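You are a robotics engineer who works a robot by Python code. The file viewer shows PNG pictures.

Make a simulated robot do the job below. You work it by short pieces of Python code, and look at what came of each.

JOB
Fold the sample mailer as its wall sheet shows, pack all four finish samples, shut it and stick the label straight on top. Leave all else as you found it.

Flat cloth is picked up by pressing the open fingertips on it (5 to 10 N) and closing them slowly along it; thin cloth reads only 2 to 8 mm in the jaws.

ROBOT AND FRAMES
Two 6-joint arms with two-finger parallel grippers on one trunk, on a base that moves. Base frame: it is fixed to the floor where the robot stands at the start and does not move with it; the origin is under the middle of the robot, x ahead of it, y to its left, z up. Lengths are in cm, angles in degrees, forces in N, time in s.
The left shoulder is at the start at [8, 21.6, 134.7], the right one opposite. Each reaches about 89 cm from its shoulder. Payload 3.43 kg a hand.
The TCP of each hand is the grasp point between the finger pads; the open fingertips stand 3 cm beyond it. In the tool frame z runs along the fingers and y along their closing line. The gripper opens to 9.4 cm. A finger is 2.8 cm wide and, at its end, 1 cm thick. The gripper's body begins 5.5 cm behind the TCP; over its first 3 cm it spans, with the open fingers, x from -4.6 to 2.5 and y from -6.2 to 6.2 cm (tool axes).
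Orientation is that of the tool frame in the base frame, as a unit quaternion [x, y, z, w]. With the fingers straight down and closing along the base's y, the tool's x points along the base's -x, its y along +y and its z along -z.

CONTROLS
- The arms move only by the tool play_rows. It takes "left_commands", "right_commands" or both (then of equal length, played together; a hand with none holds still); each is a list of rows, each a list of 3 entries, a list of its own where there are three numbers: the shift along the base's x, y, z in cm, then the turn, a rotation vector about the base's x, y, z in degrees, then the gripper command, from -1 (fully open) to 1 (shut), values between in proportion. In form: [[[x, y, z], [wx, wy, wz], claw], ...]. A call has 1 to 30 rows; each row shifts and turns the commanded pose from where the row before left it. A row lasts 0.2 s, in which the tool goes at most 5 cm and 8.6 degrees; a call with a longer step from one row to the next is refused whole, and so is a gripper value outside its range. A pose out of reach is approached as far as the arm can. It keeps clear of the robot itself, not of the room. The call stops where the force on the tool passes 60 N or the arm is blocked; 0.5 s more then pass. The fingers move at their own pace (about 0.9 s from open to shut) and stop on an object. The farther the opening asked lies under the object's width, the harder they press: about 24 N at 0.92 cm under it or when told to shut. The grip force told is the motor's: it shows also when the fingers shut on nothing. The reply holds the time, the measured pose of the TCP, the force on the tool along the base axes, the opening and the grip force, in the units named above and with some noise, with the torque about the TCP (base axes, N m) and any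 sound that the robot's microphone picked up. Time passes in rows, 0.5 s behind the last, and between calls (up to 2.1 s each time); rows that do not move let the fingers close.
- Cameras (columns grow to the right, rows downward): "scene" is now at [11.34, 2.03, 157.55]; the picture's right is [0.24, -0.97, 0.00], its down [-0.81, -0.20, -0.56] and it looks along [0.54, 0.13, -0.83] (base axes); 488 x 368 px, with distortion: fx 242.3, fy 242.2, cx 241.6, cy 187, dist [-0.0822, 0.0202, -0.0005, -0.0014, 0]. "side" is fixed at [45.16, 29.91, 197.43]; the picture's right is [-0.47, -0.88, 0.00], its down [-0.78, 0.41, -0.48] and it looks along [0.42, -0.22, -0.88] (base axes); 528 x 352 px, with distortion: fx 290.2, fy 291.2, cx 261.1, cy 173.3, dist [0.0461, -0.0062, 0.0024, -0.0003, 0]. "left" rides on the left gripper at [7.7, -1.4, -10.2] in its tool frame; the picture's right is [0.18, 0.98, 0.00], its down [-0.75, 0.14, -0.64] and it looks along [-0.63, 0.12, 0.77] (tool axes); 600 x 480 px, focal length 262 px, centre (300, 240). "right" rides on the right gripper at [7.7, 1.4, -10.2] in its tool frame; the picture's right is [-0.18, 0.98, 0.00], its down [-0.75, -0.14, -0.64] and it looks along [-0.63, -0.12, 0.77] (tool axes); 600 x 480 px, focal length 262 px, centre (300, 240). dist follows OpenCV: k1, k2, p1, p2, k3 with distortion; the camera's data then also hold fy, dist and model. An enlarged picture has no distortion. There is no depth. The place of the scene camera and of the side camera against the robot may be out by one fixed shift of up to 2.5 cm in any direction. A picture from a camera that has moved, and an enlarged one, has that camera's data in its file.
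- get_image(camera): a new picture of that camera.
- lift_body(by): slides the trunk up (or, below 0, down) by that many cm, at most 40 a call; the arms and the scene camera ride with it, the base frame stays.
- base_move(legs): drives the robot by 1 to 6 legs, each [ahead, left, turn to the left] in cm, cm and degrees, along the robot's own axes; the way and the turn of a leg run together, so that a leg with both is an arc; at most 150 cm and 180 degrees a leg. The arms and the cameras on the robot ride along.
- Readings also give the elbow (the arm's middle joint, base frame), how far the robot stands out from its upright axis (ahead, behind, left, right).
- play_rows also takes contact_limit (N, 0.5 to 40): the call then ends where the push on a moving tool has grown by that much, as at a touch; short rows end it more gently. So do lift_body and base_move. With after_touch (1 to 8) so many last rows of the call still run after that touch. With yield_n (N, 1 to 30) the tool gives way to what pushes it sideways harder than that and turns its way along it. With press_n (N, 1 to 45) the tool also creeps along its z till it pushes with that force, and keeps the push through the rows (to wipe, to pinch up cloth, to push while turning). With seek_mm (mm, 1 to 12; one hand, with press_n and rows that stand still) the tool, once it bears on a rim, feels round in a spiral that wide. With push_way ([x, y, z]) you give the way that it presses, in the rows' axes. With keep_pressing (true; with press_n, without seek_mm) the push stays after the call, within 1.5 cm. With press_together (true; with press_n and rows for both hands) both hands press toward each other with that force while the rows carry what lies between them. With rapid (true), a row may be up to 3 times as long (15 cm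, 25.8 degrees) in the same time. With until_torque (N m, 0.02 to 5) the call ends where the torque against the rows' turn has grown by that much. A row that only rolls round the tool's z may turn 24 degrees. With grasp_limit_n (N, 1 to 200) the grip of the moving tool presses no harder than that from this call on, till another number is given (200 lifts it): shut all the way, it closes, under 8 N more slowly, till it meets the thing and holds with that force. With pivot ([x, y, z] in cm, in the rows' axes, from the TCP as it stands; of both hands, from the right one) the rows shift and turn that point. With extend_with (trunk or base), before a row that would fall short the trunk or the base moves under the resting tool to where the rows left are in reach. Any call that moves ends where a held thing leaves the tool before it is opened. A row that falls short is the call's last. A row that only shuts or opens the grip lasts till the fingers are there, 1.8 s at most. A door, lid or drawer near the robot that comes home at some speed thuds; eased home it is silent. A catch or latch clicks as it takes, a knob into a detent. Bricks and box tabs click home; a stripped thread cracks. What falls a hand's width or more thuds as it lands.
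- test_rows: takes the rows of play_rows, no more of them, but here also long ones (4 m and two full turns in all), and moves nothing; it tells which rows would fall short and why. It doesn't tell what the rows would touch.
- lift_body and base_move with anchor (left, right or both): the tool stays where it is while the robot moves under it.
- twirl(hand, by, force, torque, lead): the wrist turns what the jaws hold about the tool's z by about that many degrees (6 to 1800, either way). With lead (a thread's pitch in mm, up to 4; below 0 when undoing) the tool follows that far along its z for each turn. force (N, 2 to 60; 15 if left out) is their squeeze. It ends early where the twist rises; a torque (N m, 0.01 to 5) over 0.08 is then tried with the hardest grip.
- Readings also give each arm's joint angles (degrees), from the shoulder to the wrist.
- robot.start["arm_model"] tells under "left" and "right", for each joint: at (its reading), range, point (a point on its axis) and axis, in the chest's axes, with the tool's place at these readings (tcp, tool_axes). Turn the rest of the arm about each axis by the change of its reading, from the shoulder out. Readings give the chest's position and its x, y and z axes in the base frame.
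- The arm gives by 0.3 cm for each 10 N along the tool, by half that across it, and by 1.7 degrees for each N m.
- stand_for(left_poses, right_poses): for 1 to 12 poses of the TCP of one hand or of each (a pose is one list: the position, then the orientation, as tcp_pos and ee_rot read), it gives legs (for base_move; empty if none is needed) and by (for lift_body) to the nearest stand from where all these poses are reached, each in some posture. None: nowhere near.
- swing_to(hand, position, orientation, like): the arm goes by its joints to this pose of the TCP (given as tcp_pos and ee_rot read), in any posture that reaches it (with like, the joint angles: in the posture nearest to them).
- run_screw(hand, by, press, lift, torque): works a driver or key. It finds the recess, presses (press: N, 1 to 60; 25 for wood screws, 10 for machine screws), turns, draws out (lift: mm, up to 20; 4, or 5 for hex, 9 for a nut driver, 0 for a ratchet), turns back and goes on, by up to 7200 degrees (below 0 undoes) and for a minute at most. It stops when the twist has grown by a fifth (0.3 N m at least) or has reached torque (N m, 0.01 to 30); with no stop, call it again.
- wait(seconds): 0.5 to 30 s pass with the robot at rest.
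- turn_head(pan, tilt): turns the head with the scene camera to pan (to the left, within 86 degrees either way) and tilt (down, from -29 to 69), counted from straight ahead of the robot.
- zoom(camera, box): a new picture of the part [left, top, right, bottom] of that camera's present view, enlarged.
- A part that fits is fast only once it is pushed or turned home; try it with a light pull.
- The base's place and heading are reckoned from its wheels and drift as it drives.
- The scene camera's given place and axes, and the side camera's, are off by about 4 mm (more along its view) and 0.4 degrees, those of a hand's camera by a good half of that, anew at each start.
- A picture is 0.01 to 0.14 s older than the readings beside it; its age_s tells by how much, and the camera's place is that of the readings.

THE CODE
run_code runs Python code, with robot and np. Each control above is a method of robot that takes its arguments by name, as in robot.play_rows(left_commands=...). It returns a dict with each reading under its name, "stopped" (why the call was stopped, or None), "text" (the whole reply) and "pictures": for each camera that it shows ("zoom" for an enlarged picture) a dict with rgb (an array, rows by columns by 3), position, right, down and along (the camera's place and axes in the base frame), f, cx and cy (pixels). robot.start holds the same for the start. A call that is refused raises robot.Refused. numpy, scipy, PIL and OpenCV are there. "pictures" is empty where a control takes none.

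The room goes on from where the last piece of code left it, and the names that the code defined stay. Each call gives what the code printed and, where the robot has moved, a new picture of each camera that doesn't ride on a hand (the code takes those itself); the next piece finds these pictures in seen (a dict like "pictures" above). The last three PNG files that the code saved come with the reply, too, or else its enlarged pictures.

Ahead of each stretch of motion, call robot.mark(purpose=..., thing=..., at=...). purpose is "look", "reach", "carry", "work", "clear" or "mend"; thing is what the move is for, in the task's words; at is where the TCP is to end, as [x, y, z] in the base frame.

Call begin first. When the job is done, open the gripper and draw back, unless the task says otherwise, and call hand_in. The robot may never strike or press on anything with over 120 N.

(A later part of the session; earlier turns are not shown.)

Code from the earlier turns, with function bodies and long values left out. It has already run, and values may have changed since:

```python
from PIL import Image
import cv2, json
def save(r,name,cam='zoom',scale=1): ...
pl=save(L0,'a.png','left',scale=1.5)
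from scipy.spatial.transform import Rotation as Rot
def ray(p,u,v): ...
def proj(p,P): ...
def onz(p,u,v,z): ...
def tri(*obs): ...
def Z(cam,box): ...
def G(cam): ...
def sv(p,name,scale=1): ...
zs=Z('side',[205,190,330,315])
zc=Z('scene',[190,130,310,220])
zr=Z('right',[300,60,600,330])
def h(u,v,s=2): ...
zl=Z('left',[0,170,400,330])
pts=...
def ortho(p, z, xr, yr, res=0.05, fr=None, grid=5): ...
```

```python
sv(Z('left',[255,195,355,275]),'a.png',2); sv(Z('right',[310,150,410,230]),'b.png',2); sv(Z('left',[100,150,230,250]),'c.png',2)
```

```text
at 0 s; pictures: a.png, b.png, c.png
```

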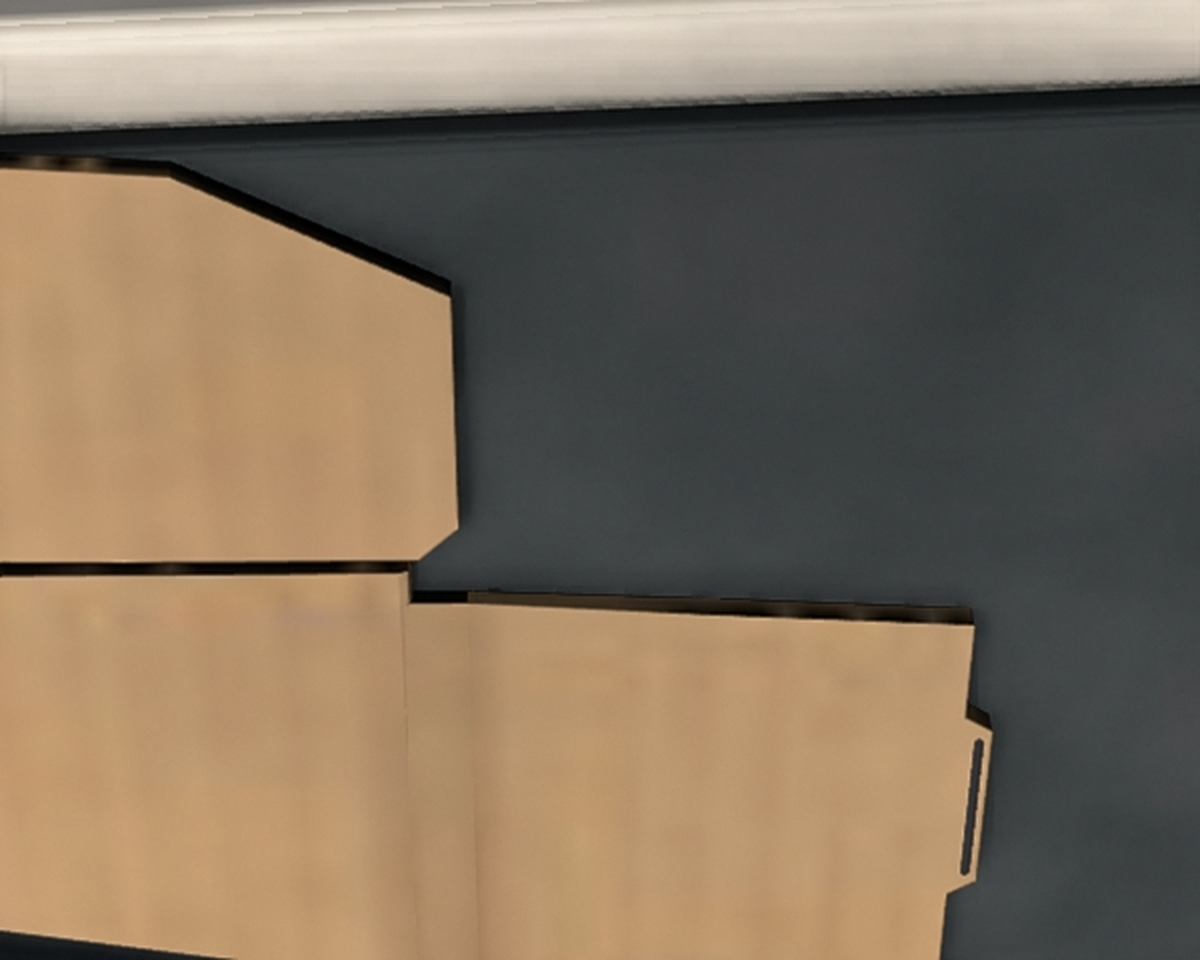

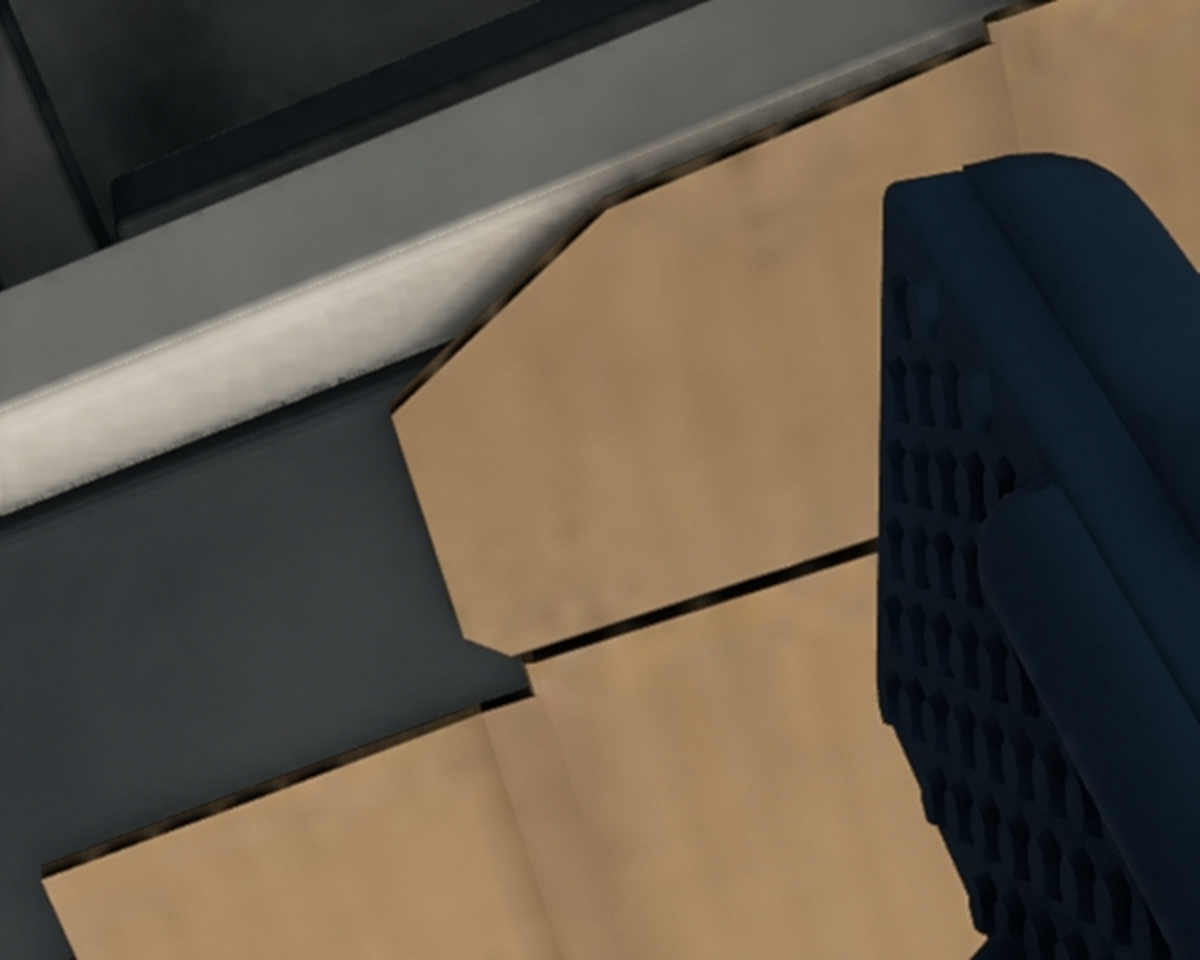

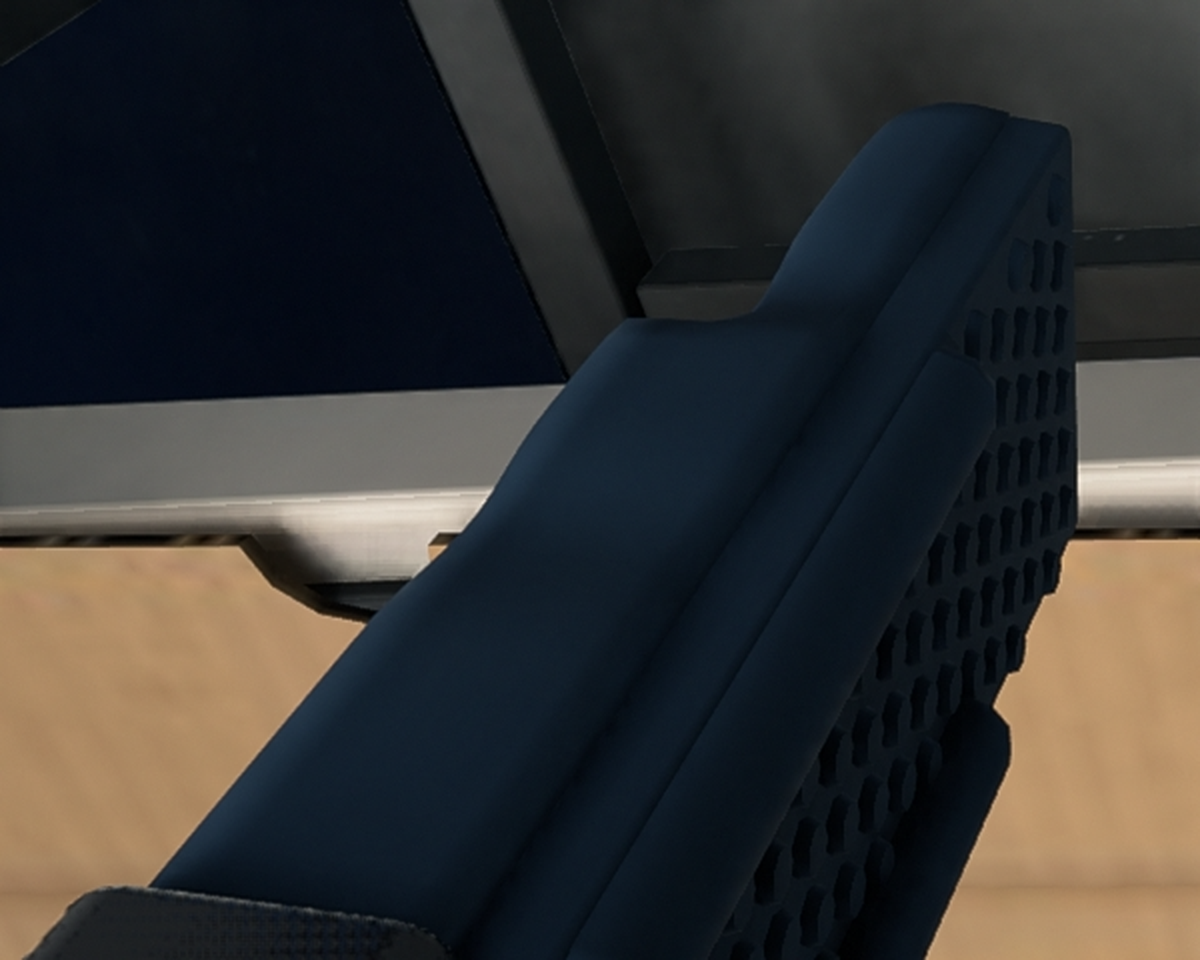

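```python
sv(Z('side',[320,215,410,285]),'a.png',2); sv(Z('scene',[275,160,345,225]),'b.png',2); sv(Z('scene',[165,160,235,230]),'c.png',2)
```

```text
at 0 s; pictures: a.png, b.png, c.png
```

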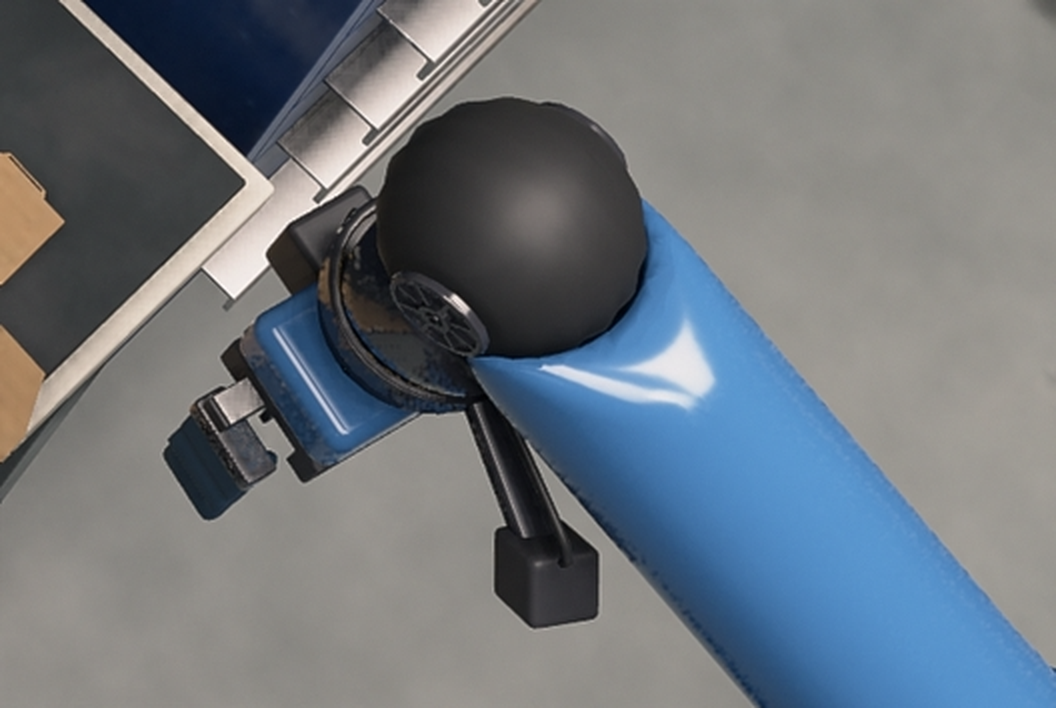

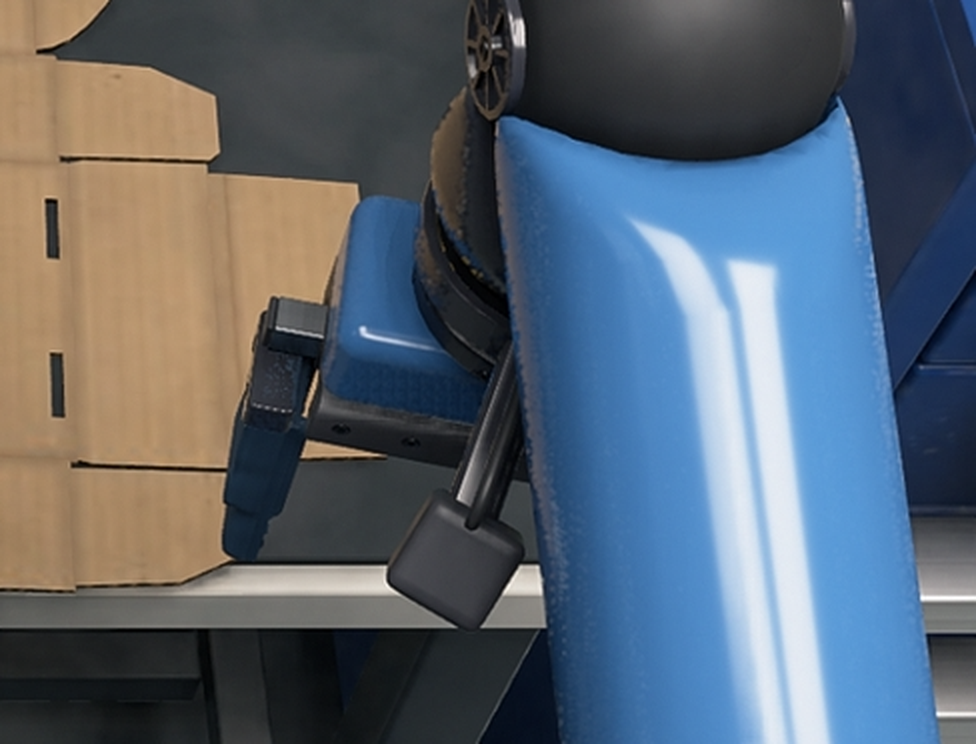

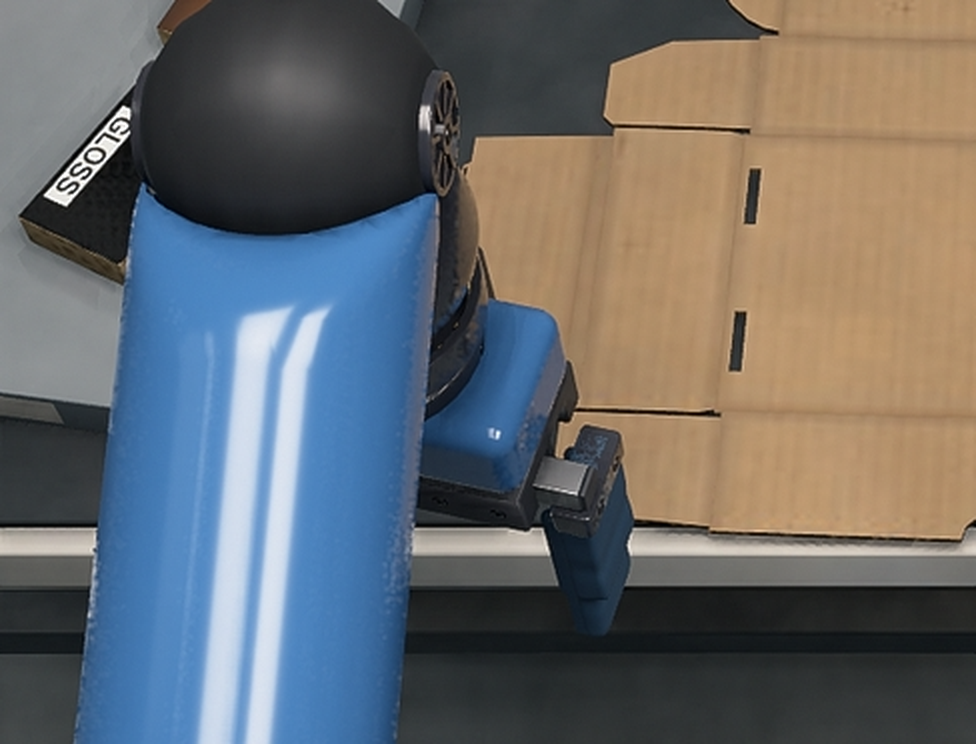

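```python
from scipy.optimize import least_squares
obs={
'slotLn':[('side',zs,h(471,521)),('scene',zc,h(272,511)),('right',zr,h(1183,331))],
'slotLf':[('side',zs,h(410,441)),('scene',zc,h(283,401)),('right',zr,h(1126,510))],
'slotRn':[('side',zs,h(685,337)),('scene',zc,h(670,525))],
'slotRf':[('side',zs,h(622,265)),('scene',zc,h(666,412))],
'Rin_n':[('side',zs,h(822,265)),('right',zr,h(181,579))],
'Rin_f':[('side',zs,h(714,148)),('scene',zc,h(884,381)),('right',zr,h(272,781)),('left',zl,h(121,657))],
'Lin_n':[('side',zs,h(361,666)),('left',zl,h(1008,471))],
'Lin_f':[('side',zs,h(257,521)),('scene',zc,h(71,355))],
'dfL':[('side',zs,h(213,272)),('scene',zc,h(243,134)),('right',zr,h(1117,812))],
'dfR':[('side',zs,h(501,54)),('scene',zc,h(724,147))],
'notchR':[('side',zs,h(670,511)),('scene',zc,h(488,665)),('right',zr,h(797,207)),('left',zl,h(380,351))],
'FR':[('side',zs,h(767,425)),('scene',zc,h(680,671)),('right',zr,h(461,327)),('left',zl,h(118,353))],
'FL':[('side',zs,h(545,624)),('scene',zc,h(251,656)),('left',zl,h(704,350))],
'earFL':[('side',zs,h(458,665)),('left',zl,h(878,388))],
'earFR':[('side',zs,h(811,353)),('right',zr,h(285,442))],
'lidL':[('side',zs,h(244,214)),('scene',zc,h(319,110)),('right',zr,h(1001,861))],
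'lidR':[('side',zs,h(444,68)),('scene',zc,h(648,119))],
}
cams=['side','scene','left','right']; names=list(obs)
def corr(p,d):
    q=dict(p); R=Rot.from_rotvec(np.radians(d[3:])).as_matrix()
    q['position']=np.array(p['position'])+d[:3]
    for k in ('right','down','along'): q[k]=R@np.array(p[k])
    return q
def res(x):
    D={c:x[6*i:6*i+6] for i,c in enumerate(cams)}; z=x[24]; P=x[25:].reshape(-1,2); r=[]
    for n,pt in zip(names,P):
        for c,p,uv in obs[n]: r+=list((proj(corr(p,D[c]),[*pt,z])-uv)/0.6)
    r+=list((D['side'][:3]+D['scene'][:3])/2/1.5)+list((D['side'][:3]-D['scene'][:3])/0.5)
    for c in ('side','scene'): r+=list(D[c][3:]/0.3)
    for c in ('left','right'): r+=list(D[c][:3]/0.15)+list(D[c][3:]/0.17)
    return np.array(r)
x0=np.r_[np.zeros(24),73.3,np.concatenate([onz(obs[n][0][1],*obs[n][0][2],73.3)[:2] for n in names])]
s=least_squares(res,x0); x=s.x
CAL={c:x[6*i:6*i+6] for i,c in enumerate(cams)}; print(CAL,x[24],np.sqrt(np.mean(s.fun**2)))
PT=dict(zip(names,x[25:].reshape(-1,2))); print(PT)
ZB=x[24]
c0=np.mean([PT[k] for k in ('slotLn','slotLf','slotRn','slotRf')],0)
dv=PT['Lin_n']+PT['Lin_f']-PT['Rin_n']-PT['Rin_f']+PT['dfL']-PT['dfR']; yaw0=np.degrees(np.arctan2(-dv[0],dv[1])); print(c0,yaw0)
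sv(ortho(corr(zs,CAL['side']),ZB,(-15,34),(-27,27),res=0.04,fr=(c0,yaw0),grid=2),'a.png')
zw=Z('side',[70,160,345,352]); sv(ortho(corr(zw,CAL['side']),73.15,(-25,45),(-40,85),res=0.1,fr=(c0,yaw0),grid=5),'b.png')
zw2=Z('scene',[70,100,360,260]); sv(ortho(corr(zw2,CAL['scene']),73.15,(-25,45),(-40,85),res=0.1,fr=(c0,yaw0),grid=5),'c.png')
```

```text
{'side': array([-0.31,  1.69,  1.36, -0.01, -0.13,  0.05]), 'scene': array([-0.36,  1.73,  1.1 ,  0.15,  0.12, -0.08]), 'left': array([ 0.06, -0.06,  0.03,  0.02,  0.12,  0.17]), 'right': array([-0.05,  0.04, -0.05, -0.1 ,  0.21, -0.12])} 73.26179982863394 0.4082618202827398
{'slotLn': array([62.05, 24.2 ]), 'slotLf': array([68.96, 25.59]), 'slotRn': array([66.06,  4.  ]), 'slotRf': array([73.06,  5.39]), 'Rin_n': array([65.79, -8.05]), 'Rin_f': array([77.83, -5.75]), 'Lin_n': array([57.24, 35.24]), 'Lin_f': array([69.22, 37.7 ]), 'dfL': array([87.26, 33.22]), 'dfR': array([92.85,  5.27]), 'notchR': array([55.92, 11.4 ]), 'FR': array([57.76,  2.07]), 'FL': array([53.66, 22.88]), 'earFL': array([54.16, 29.34]), 'earFR': array([60.71, -3.68]), 'lidL': array([90.29, 29.32]), 'lidR': array([93.99,  9.99])}
[67.53 14.8 ] 11.222908696407089
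at 0 s; pictures: a.png, b.png, c.png
```

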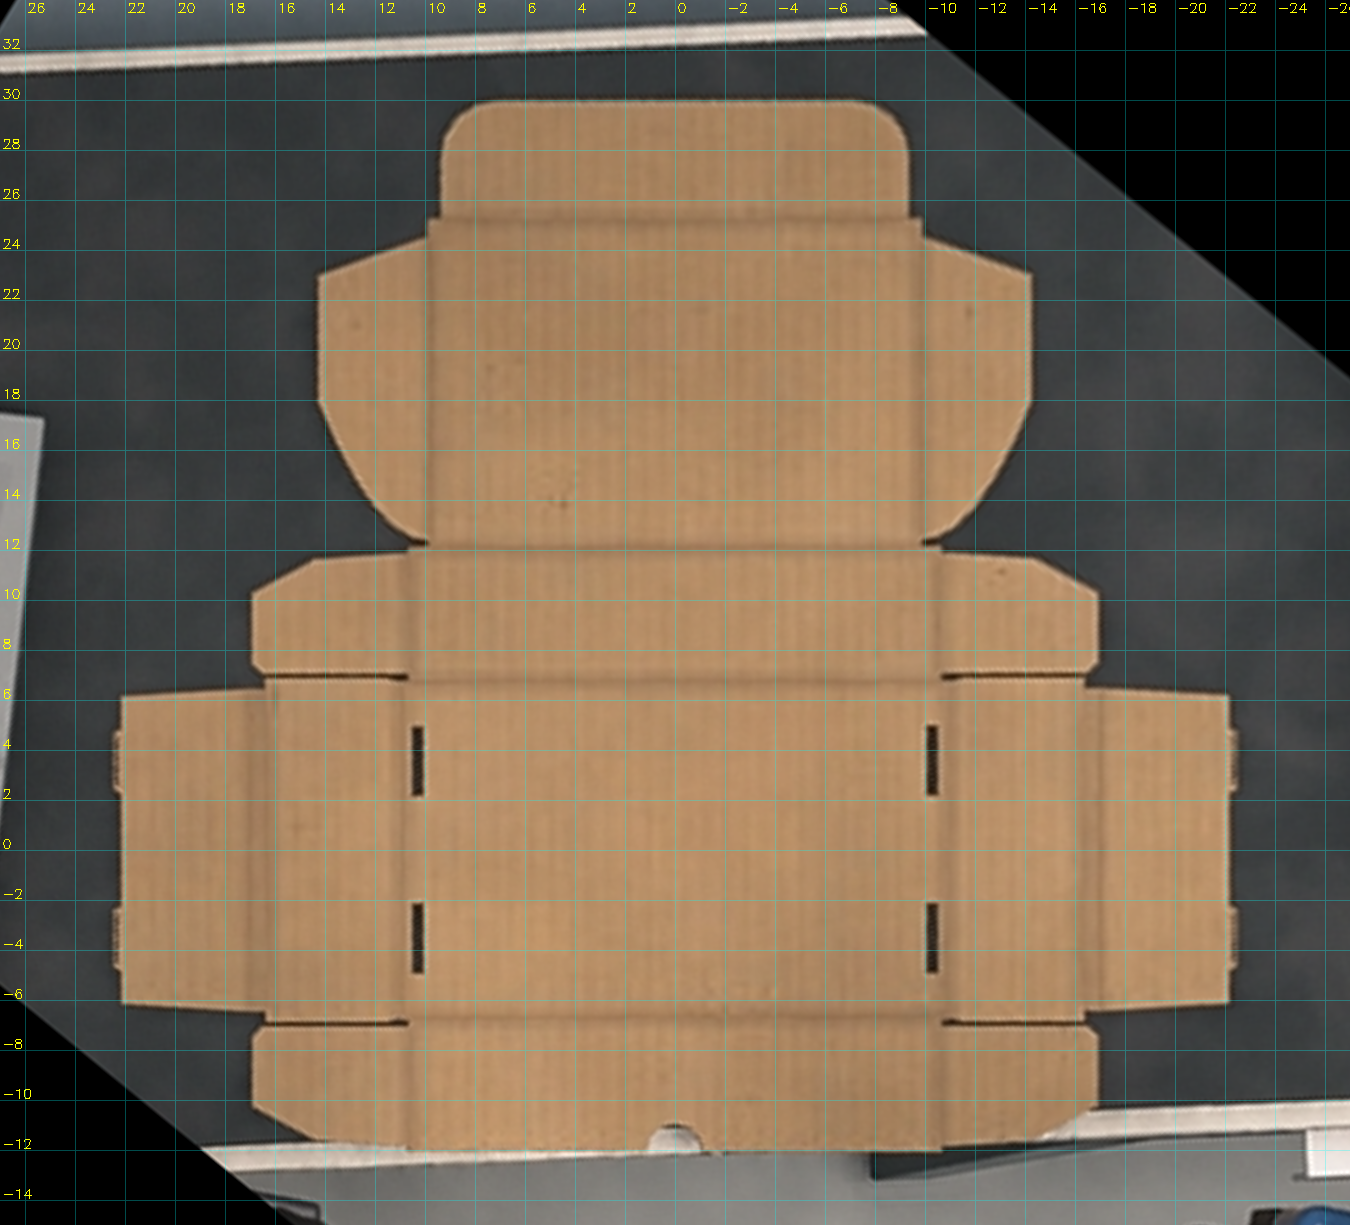

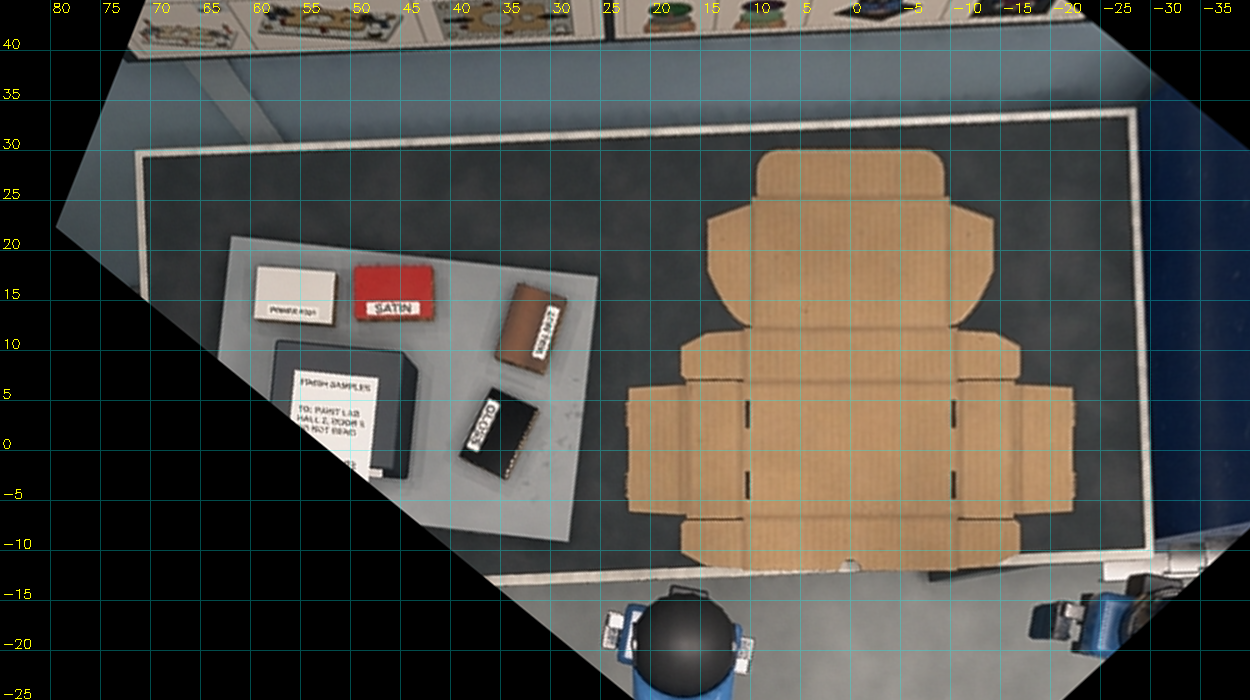

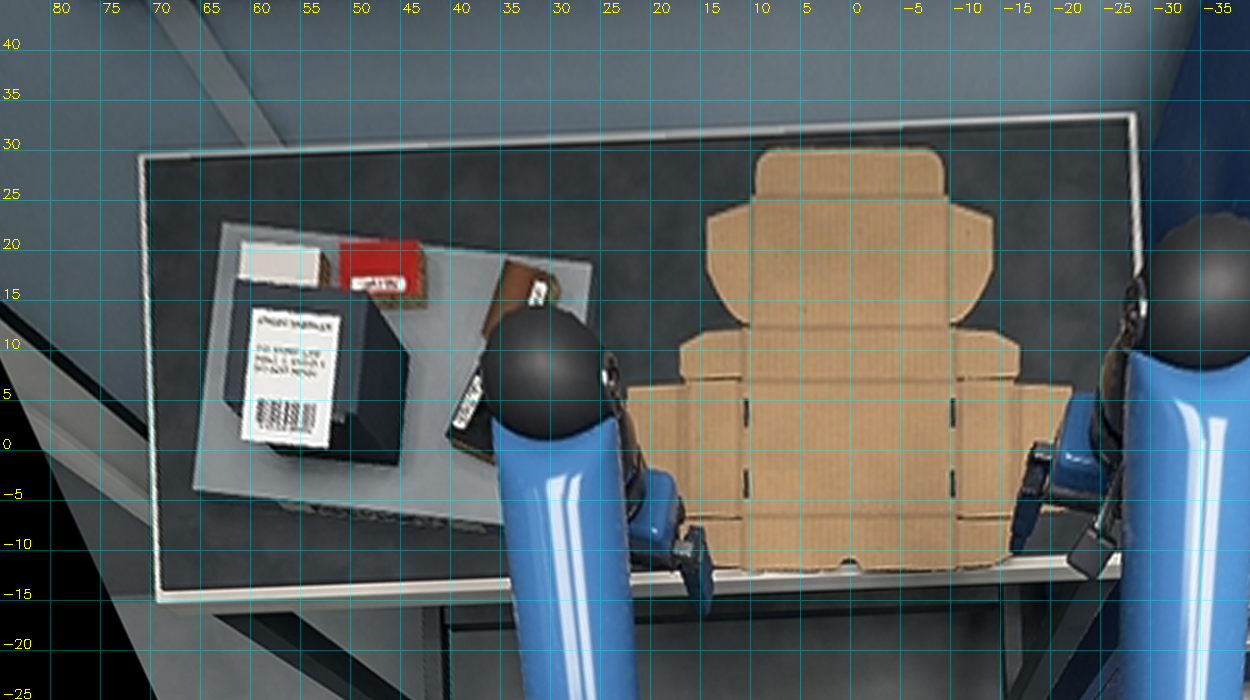

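```python
za=corr(Z('side',[265,50,475,250]),CAL['side']); zb=corr(Z('scene',[295,75,488,260]),CAL['scene'])
sv(za,'a.png',2); sv(zb,'b.png',2)
zt=corr(Z('side',[95,255,235,352]),CAL['side']); zu=corr(Z('scene',[90,135,200,210]),CAL['scene'])
sv(np.vstack([zt['rgb'][:,:488],zu['rgb']]),'c.png',2)
```

```text
at 0 s; pictures: a.png, b.png, c.png
```

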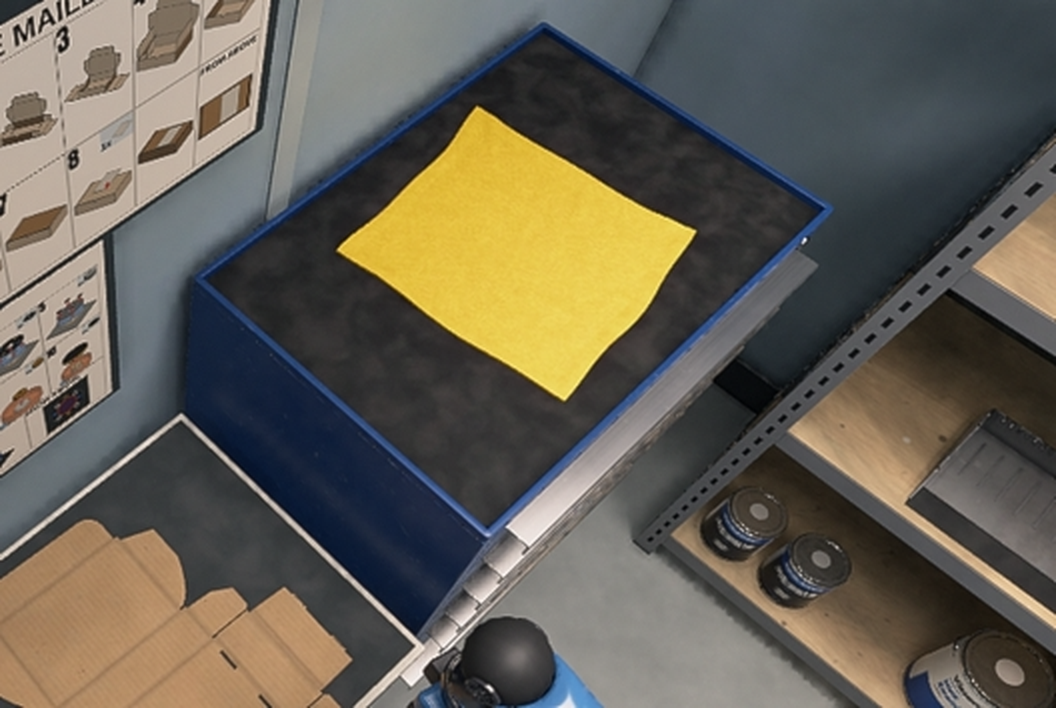

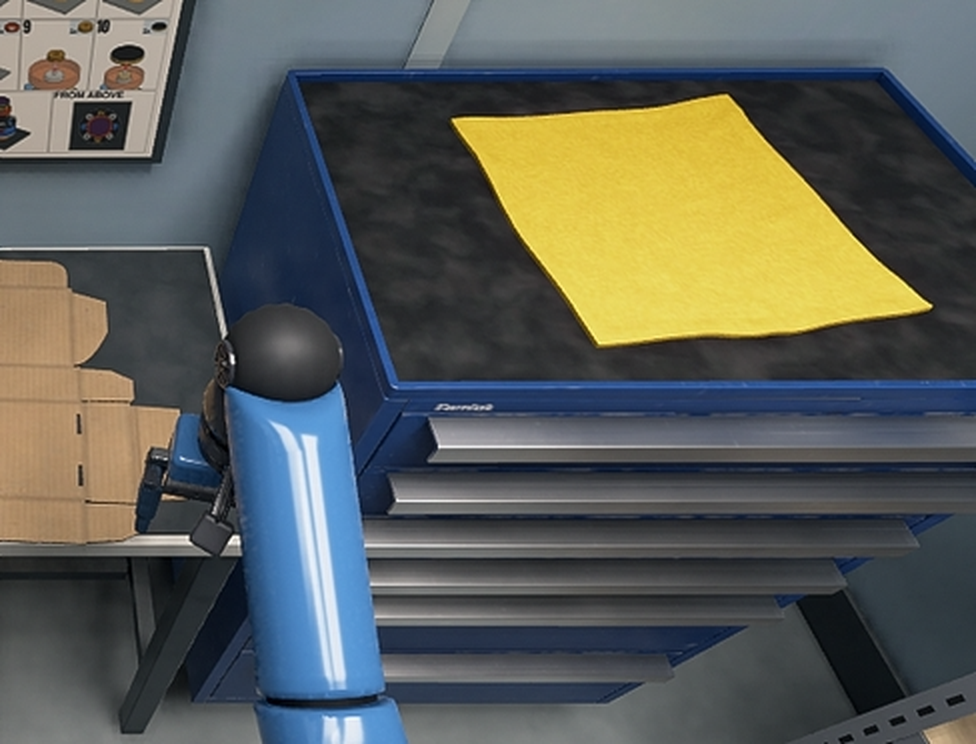

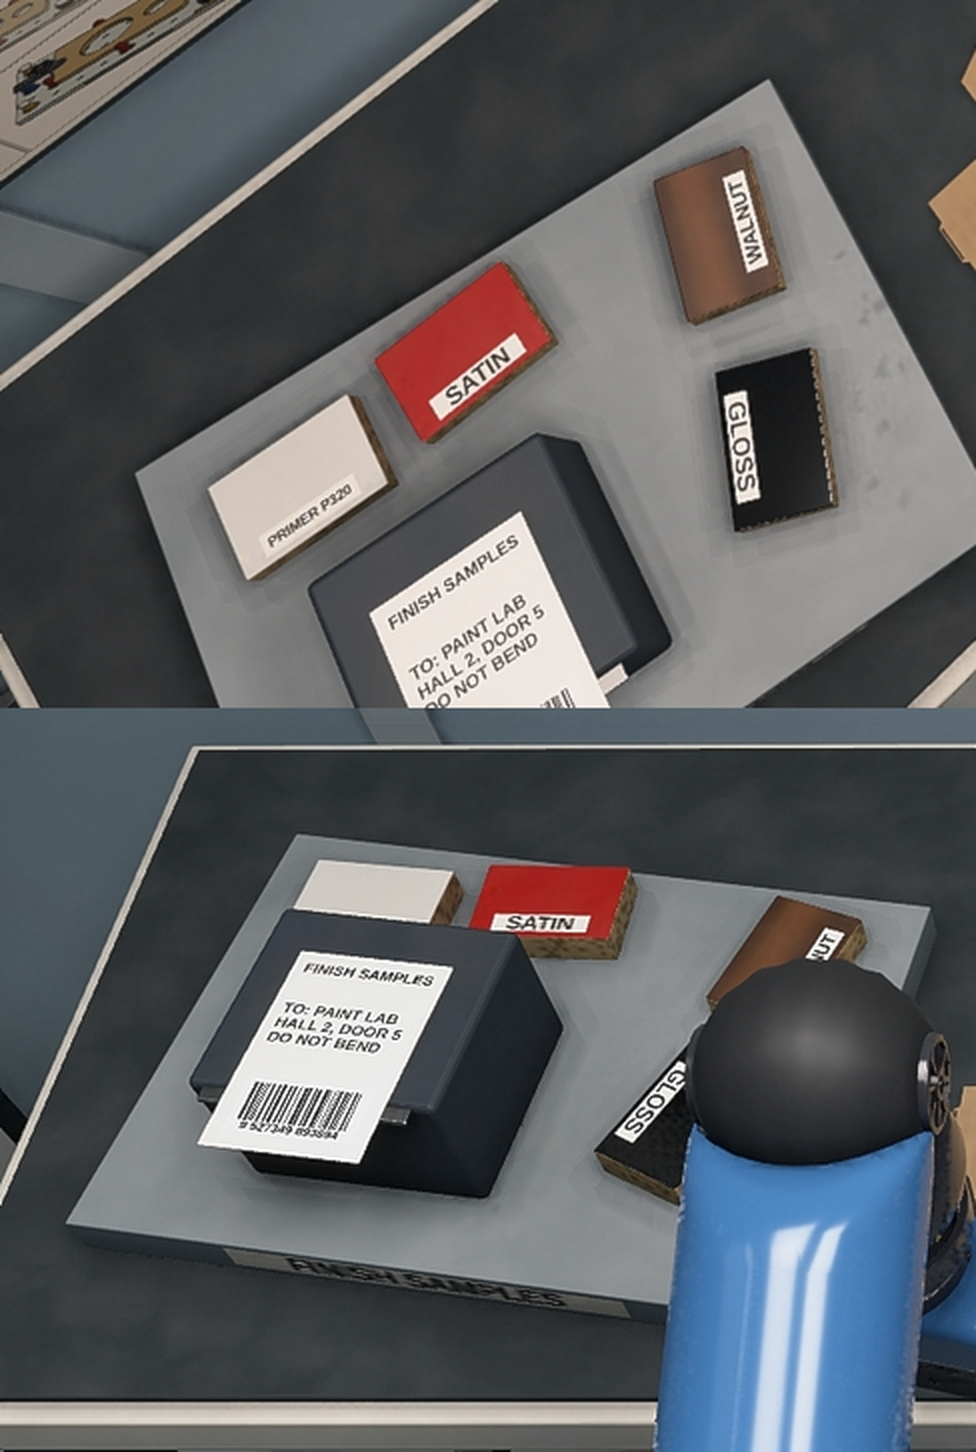

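```python
zw_=corr(zw,CAL['side']); zw2_=corr(zw2,CAL['scene'])
def fr2w(fr,u,v):
    c,s=np.cos(np.radians(fr[1])),np.sin(np.radians(fr[1])); return np.array([fr[0][0]+c*u-s*v,fr[0][1]+s*u+c*v])
def w2fr(fr,P):
    c,s=np.cos(np.radians(fr[1])),np.sin(np.radians(fr[1])); d=np.array(P[:2])-fr[0]; return np.r_[c*d[0]+s*d[1],-s*d[0]+c*d[1],P[2:]]
FB0=(c0,yaw0)
FT=(fr2w(FB0,-12.15,0),yaw0+2.3)   # table frame: origin on the front edge
print(FT)
def T2(n,a,b,pa=zt,pb=zu,off=708):
    X,e=tri((pa,*h(*a)),(pb,*h(b[0],b[1]-off))); print(n,X,w2fr(FT,X),e); return X
T2('cab FL',(488,534),(390,386),za,zb,0);T2('cab BL',(197,278),(290,72),za,zb,0);T2('handle',(505,527),(429,418),za,zb,0);T2('handle2',(528,549),(429,461),za,zb,0)
T2('tray BL',(136,474),(297,835));T2('tray BR',(769,80),(931,907))
T2('primer BL',(208,489),(317,860));T2('primer BR',(350,396),(454,870))
T2('satin BL',(376,357),(488,866));T2('satin BR',(501,262),(629,867));T2('satin FR',(549,339),(612,939))
T2('wal BL',(654,181),(780,897));T2('wal BR',(744,147),(861,919));T2('gloss FL',(735,529),(596,1153))
T2('label BL',(370,613),(301,951));T2('label BR',(522,512),(453,967))
T2('disp BL',(310,586),(284,911));T2('disp BR',(537,435),(516,932));T2('disp BRb',(580,443),(562,1027));T2('disp FRb',(672,645),(488,1197))
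```

```text
(array([55.61, 12.43]), np.float64(13.52290869640709))
cab FL [ 66.6  -20.91  96.55] [  2.88 -34.99  96.55] [0.2, 0.2]
cab BL [110.89 -10.33  96.68] [ 48.42 -35.06  96.68] [0.03, 0.03]
handle [ 67.41 -25.72  92.13] [  2.55 -39.85  92.13] [0.1, 0.1]
handle2 [ 64.32 -26.88  90.16] [ -0.72 -40.26  90.16] [0.36, 0.36]
tray BL [75.9  78.82 75.12] [35.25 59.81 75.12] [0.04, 0.04]
tray BR [78.93 42.71 75.24] [29.75 23.98 75.24] [0.06, 0.06]
primer BL [73.02 75.1  77.03] [31.57 56.86 77.03] [0.01, 0.01]
primer BR [73.78 67.38 77.35] [30.51 49.18 77.35] [0.07, 0.07]
satin BL [74.91 65.92 76.93] [31.27 47.49 76.93] [0.12, 0.12]
satin BR [76.36 58.54 77.1 ] [30.95 39.98 77.1 ] [0.05, 0.05]
satin FR [71.74 57.62 76.65] [26.25 40.16 76.65] [0.11, 0.11]
wal BL [76.49 50.03 76.78] [29.09 31.67 76.78] [0.05, 0.05]
wal BR [75.75 45.08 77.14] [27.21 27.04 77.14] [0.03, 0.03]
gloss FL [58.92 52.45 76.64] [12.57 38.14 76.64] [0.03, 0.03]
label BL [62.96 67.72 82.92] [20.07 52.04 82.92] [0.0, 0.0]
label BR [63.64 60.01 83.06] [18.93 44.38 83.06] [0.02, 0.02]
disp BL [65.36 70.03 82.61] [22.95 53.72 82.61] [0.08, 0.08]
disp BR [66.55 58.3  82.78] [21.36 42.04 82.78] [0.06, 0.06]
disp BRb [66.45 58.18 75.62] [21.23 41.95 75.62] [0.01, 0.01]
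disp FRb [55.83 57.2  75.54] [10.68 43.48 75.54] [0.09, 0.09]
at 0 s; pictures: none, as the robot has not moved
```

```python
zf=Z('left',[85,140,245,300]); sv(zf,'a.png',2)
S=robot.start
def Rq(q): return Rot.from_quat(q).as_matrix()
Rl=Rq(S['left_ee_rot']); pL=np.array(S['left_tcp_pos'])
def tool_ortho(p,Rt,pt,xplane,yr,zr,res=0.0125):
    ys=np.arange(yr[0],yr[1],res); zs_=np.arange(zr[1],zr[0],-res); Zg,Yg=np.meshgrid(zs_,ys,indexing='ij')
    P=np.stack([np.full_like(Yg,xplane),Yg,Zg],-1)@Rt.T+pt
    uv=proj(p,P).astype(np.float32); im=cv2.remap(p['rgb'],uv[...,0],uv[...,1],cv2.INTER_CUBIC)
    im=np.clip(im.astype(float)*1.8,0,255).astype(np.uint8)
    for z in range(int(zr[0]),int(zr[1])+1):
        r=int((zr[1]-z)/res); cv2.line(im,(0,r),(im.shape[1],r),(0,255,255),1); cv2.putText(im,str(z),(2,r-2),0,.5,(255,255,0))
    for y in range(int(yr[0]),int(yr[1])+1):
        c=int((y-yr[0])/res); cv2.line(im,(c,0),(c,im.shape[0]),(0,255,255),1); cv2.putText(im,str(y),(c+2,14),0,.5,(255,255,0))
    return im
sv(np.hstack([tool_ortho(zf,Rl,pL,1.4,(-8,-3),(-6,4)),tool_ortho(zf,Rl,pL,0.9,(-8,-3),(-6,4))]),'b.png')
AM=S['arm_model']
def fk(hand,q):
    m=AM[hand]; R=np.eye(3); t=np.zeros(3); pts=[]
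    for i in range(7):
        p=np.array(m['point'][i]); a=np.array(m['axis'][i]); pts.append(R@p+t)
        if np.linalg.norm(a)<.5: continue
        Ri=Rot.from_rotvec(a/np.linalg.norm(a)*np.radians(q[i]-m['at'][i])).as_matrix()
        t=t+R@(p-Ri@p); R=R@Ri
    return R@np.array(m['tcp'])+t, R@np.array(m['tool_axes']).T, pts
print(fk('left',AM['left']['at'])[:2])
p_=np.array(AM['left']['point']); print(np.linalg.norm(p_[3]-p_[1]),np.linalg.norm(p_[5]-p_[3]))
print(robot.test_rows(right_commands=[[[0,0,-5],[0,0,0],1]])['text'])
```

```text
(array([ 44.94,  28.36, -47.51]), array([[-1., -0.,  0.],
       [-0.,  1.,  0.],
       [-0.,  0., -1.]]))
36.42635996088547 31.96943853119726
every row is in reach
at 0 s; pictures: scene, side, a.png, b.png
```

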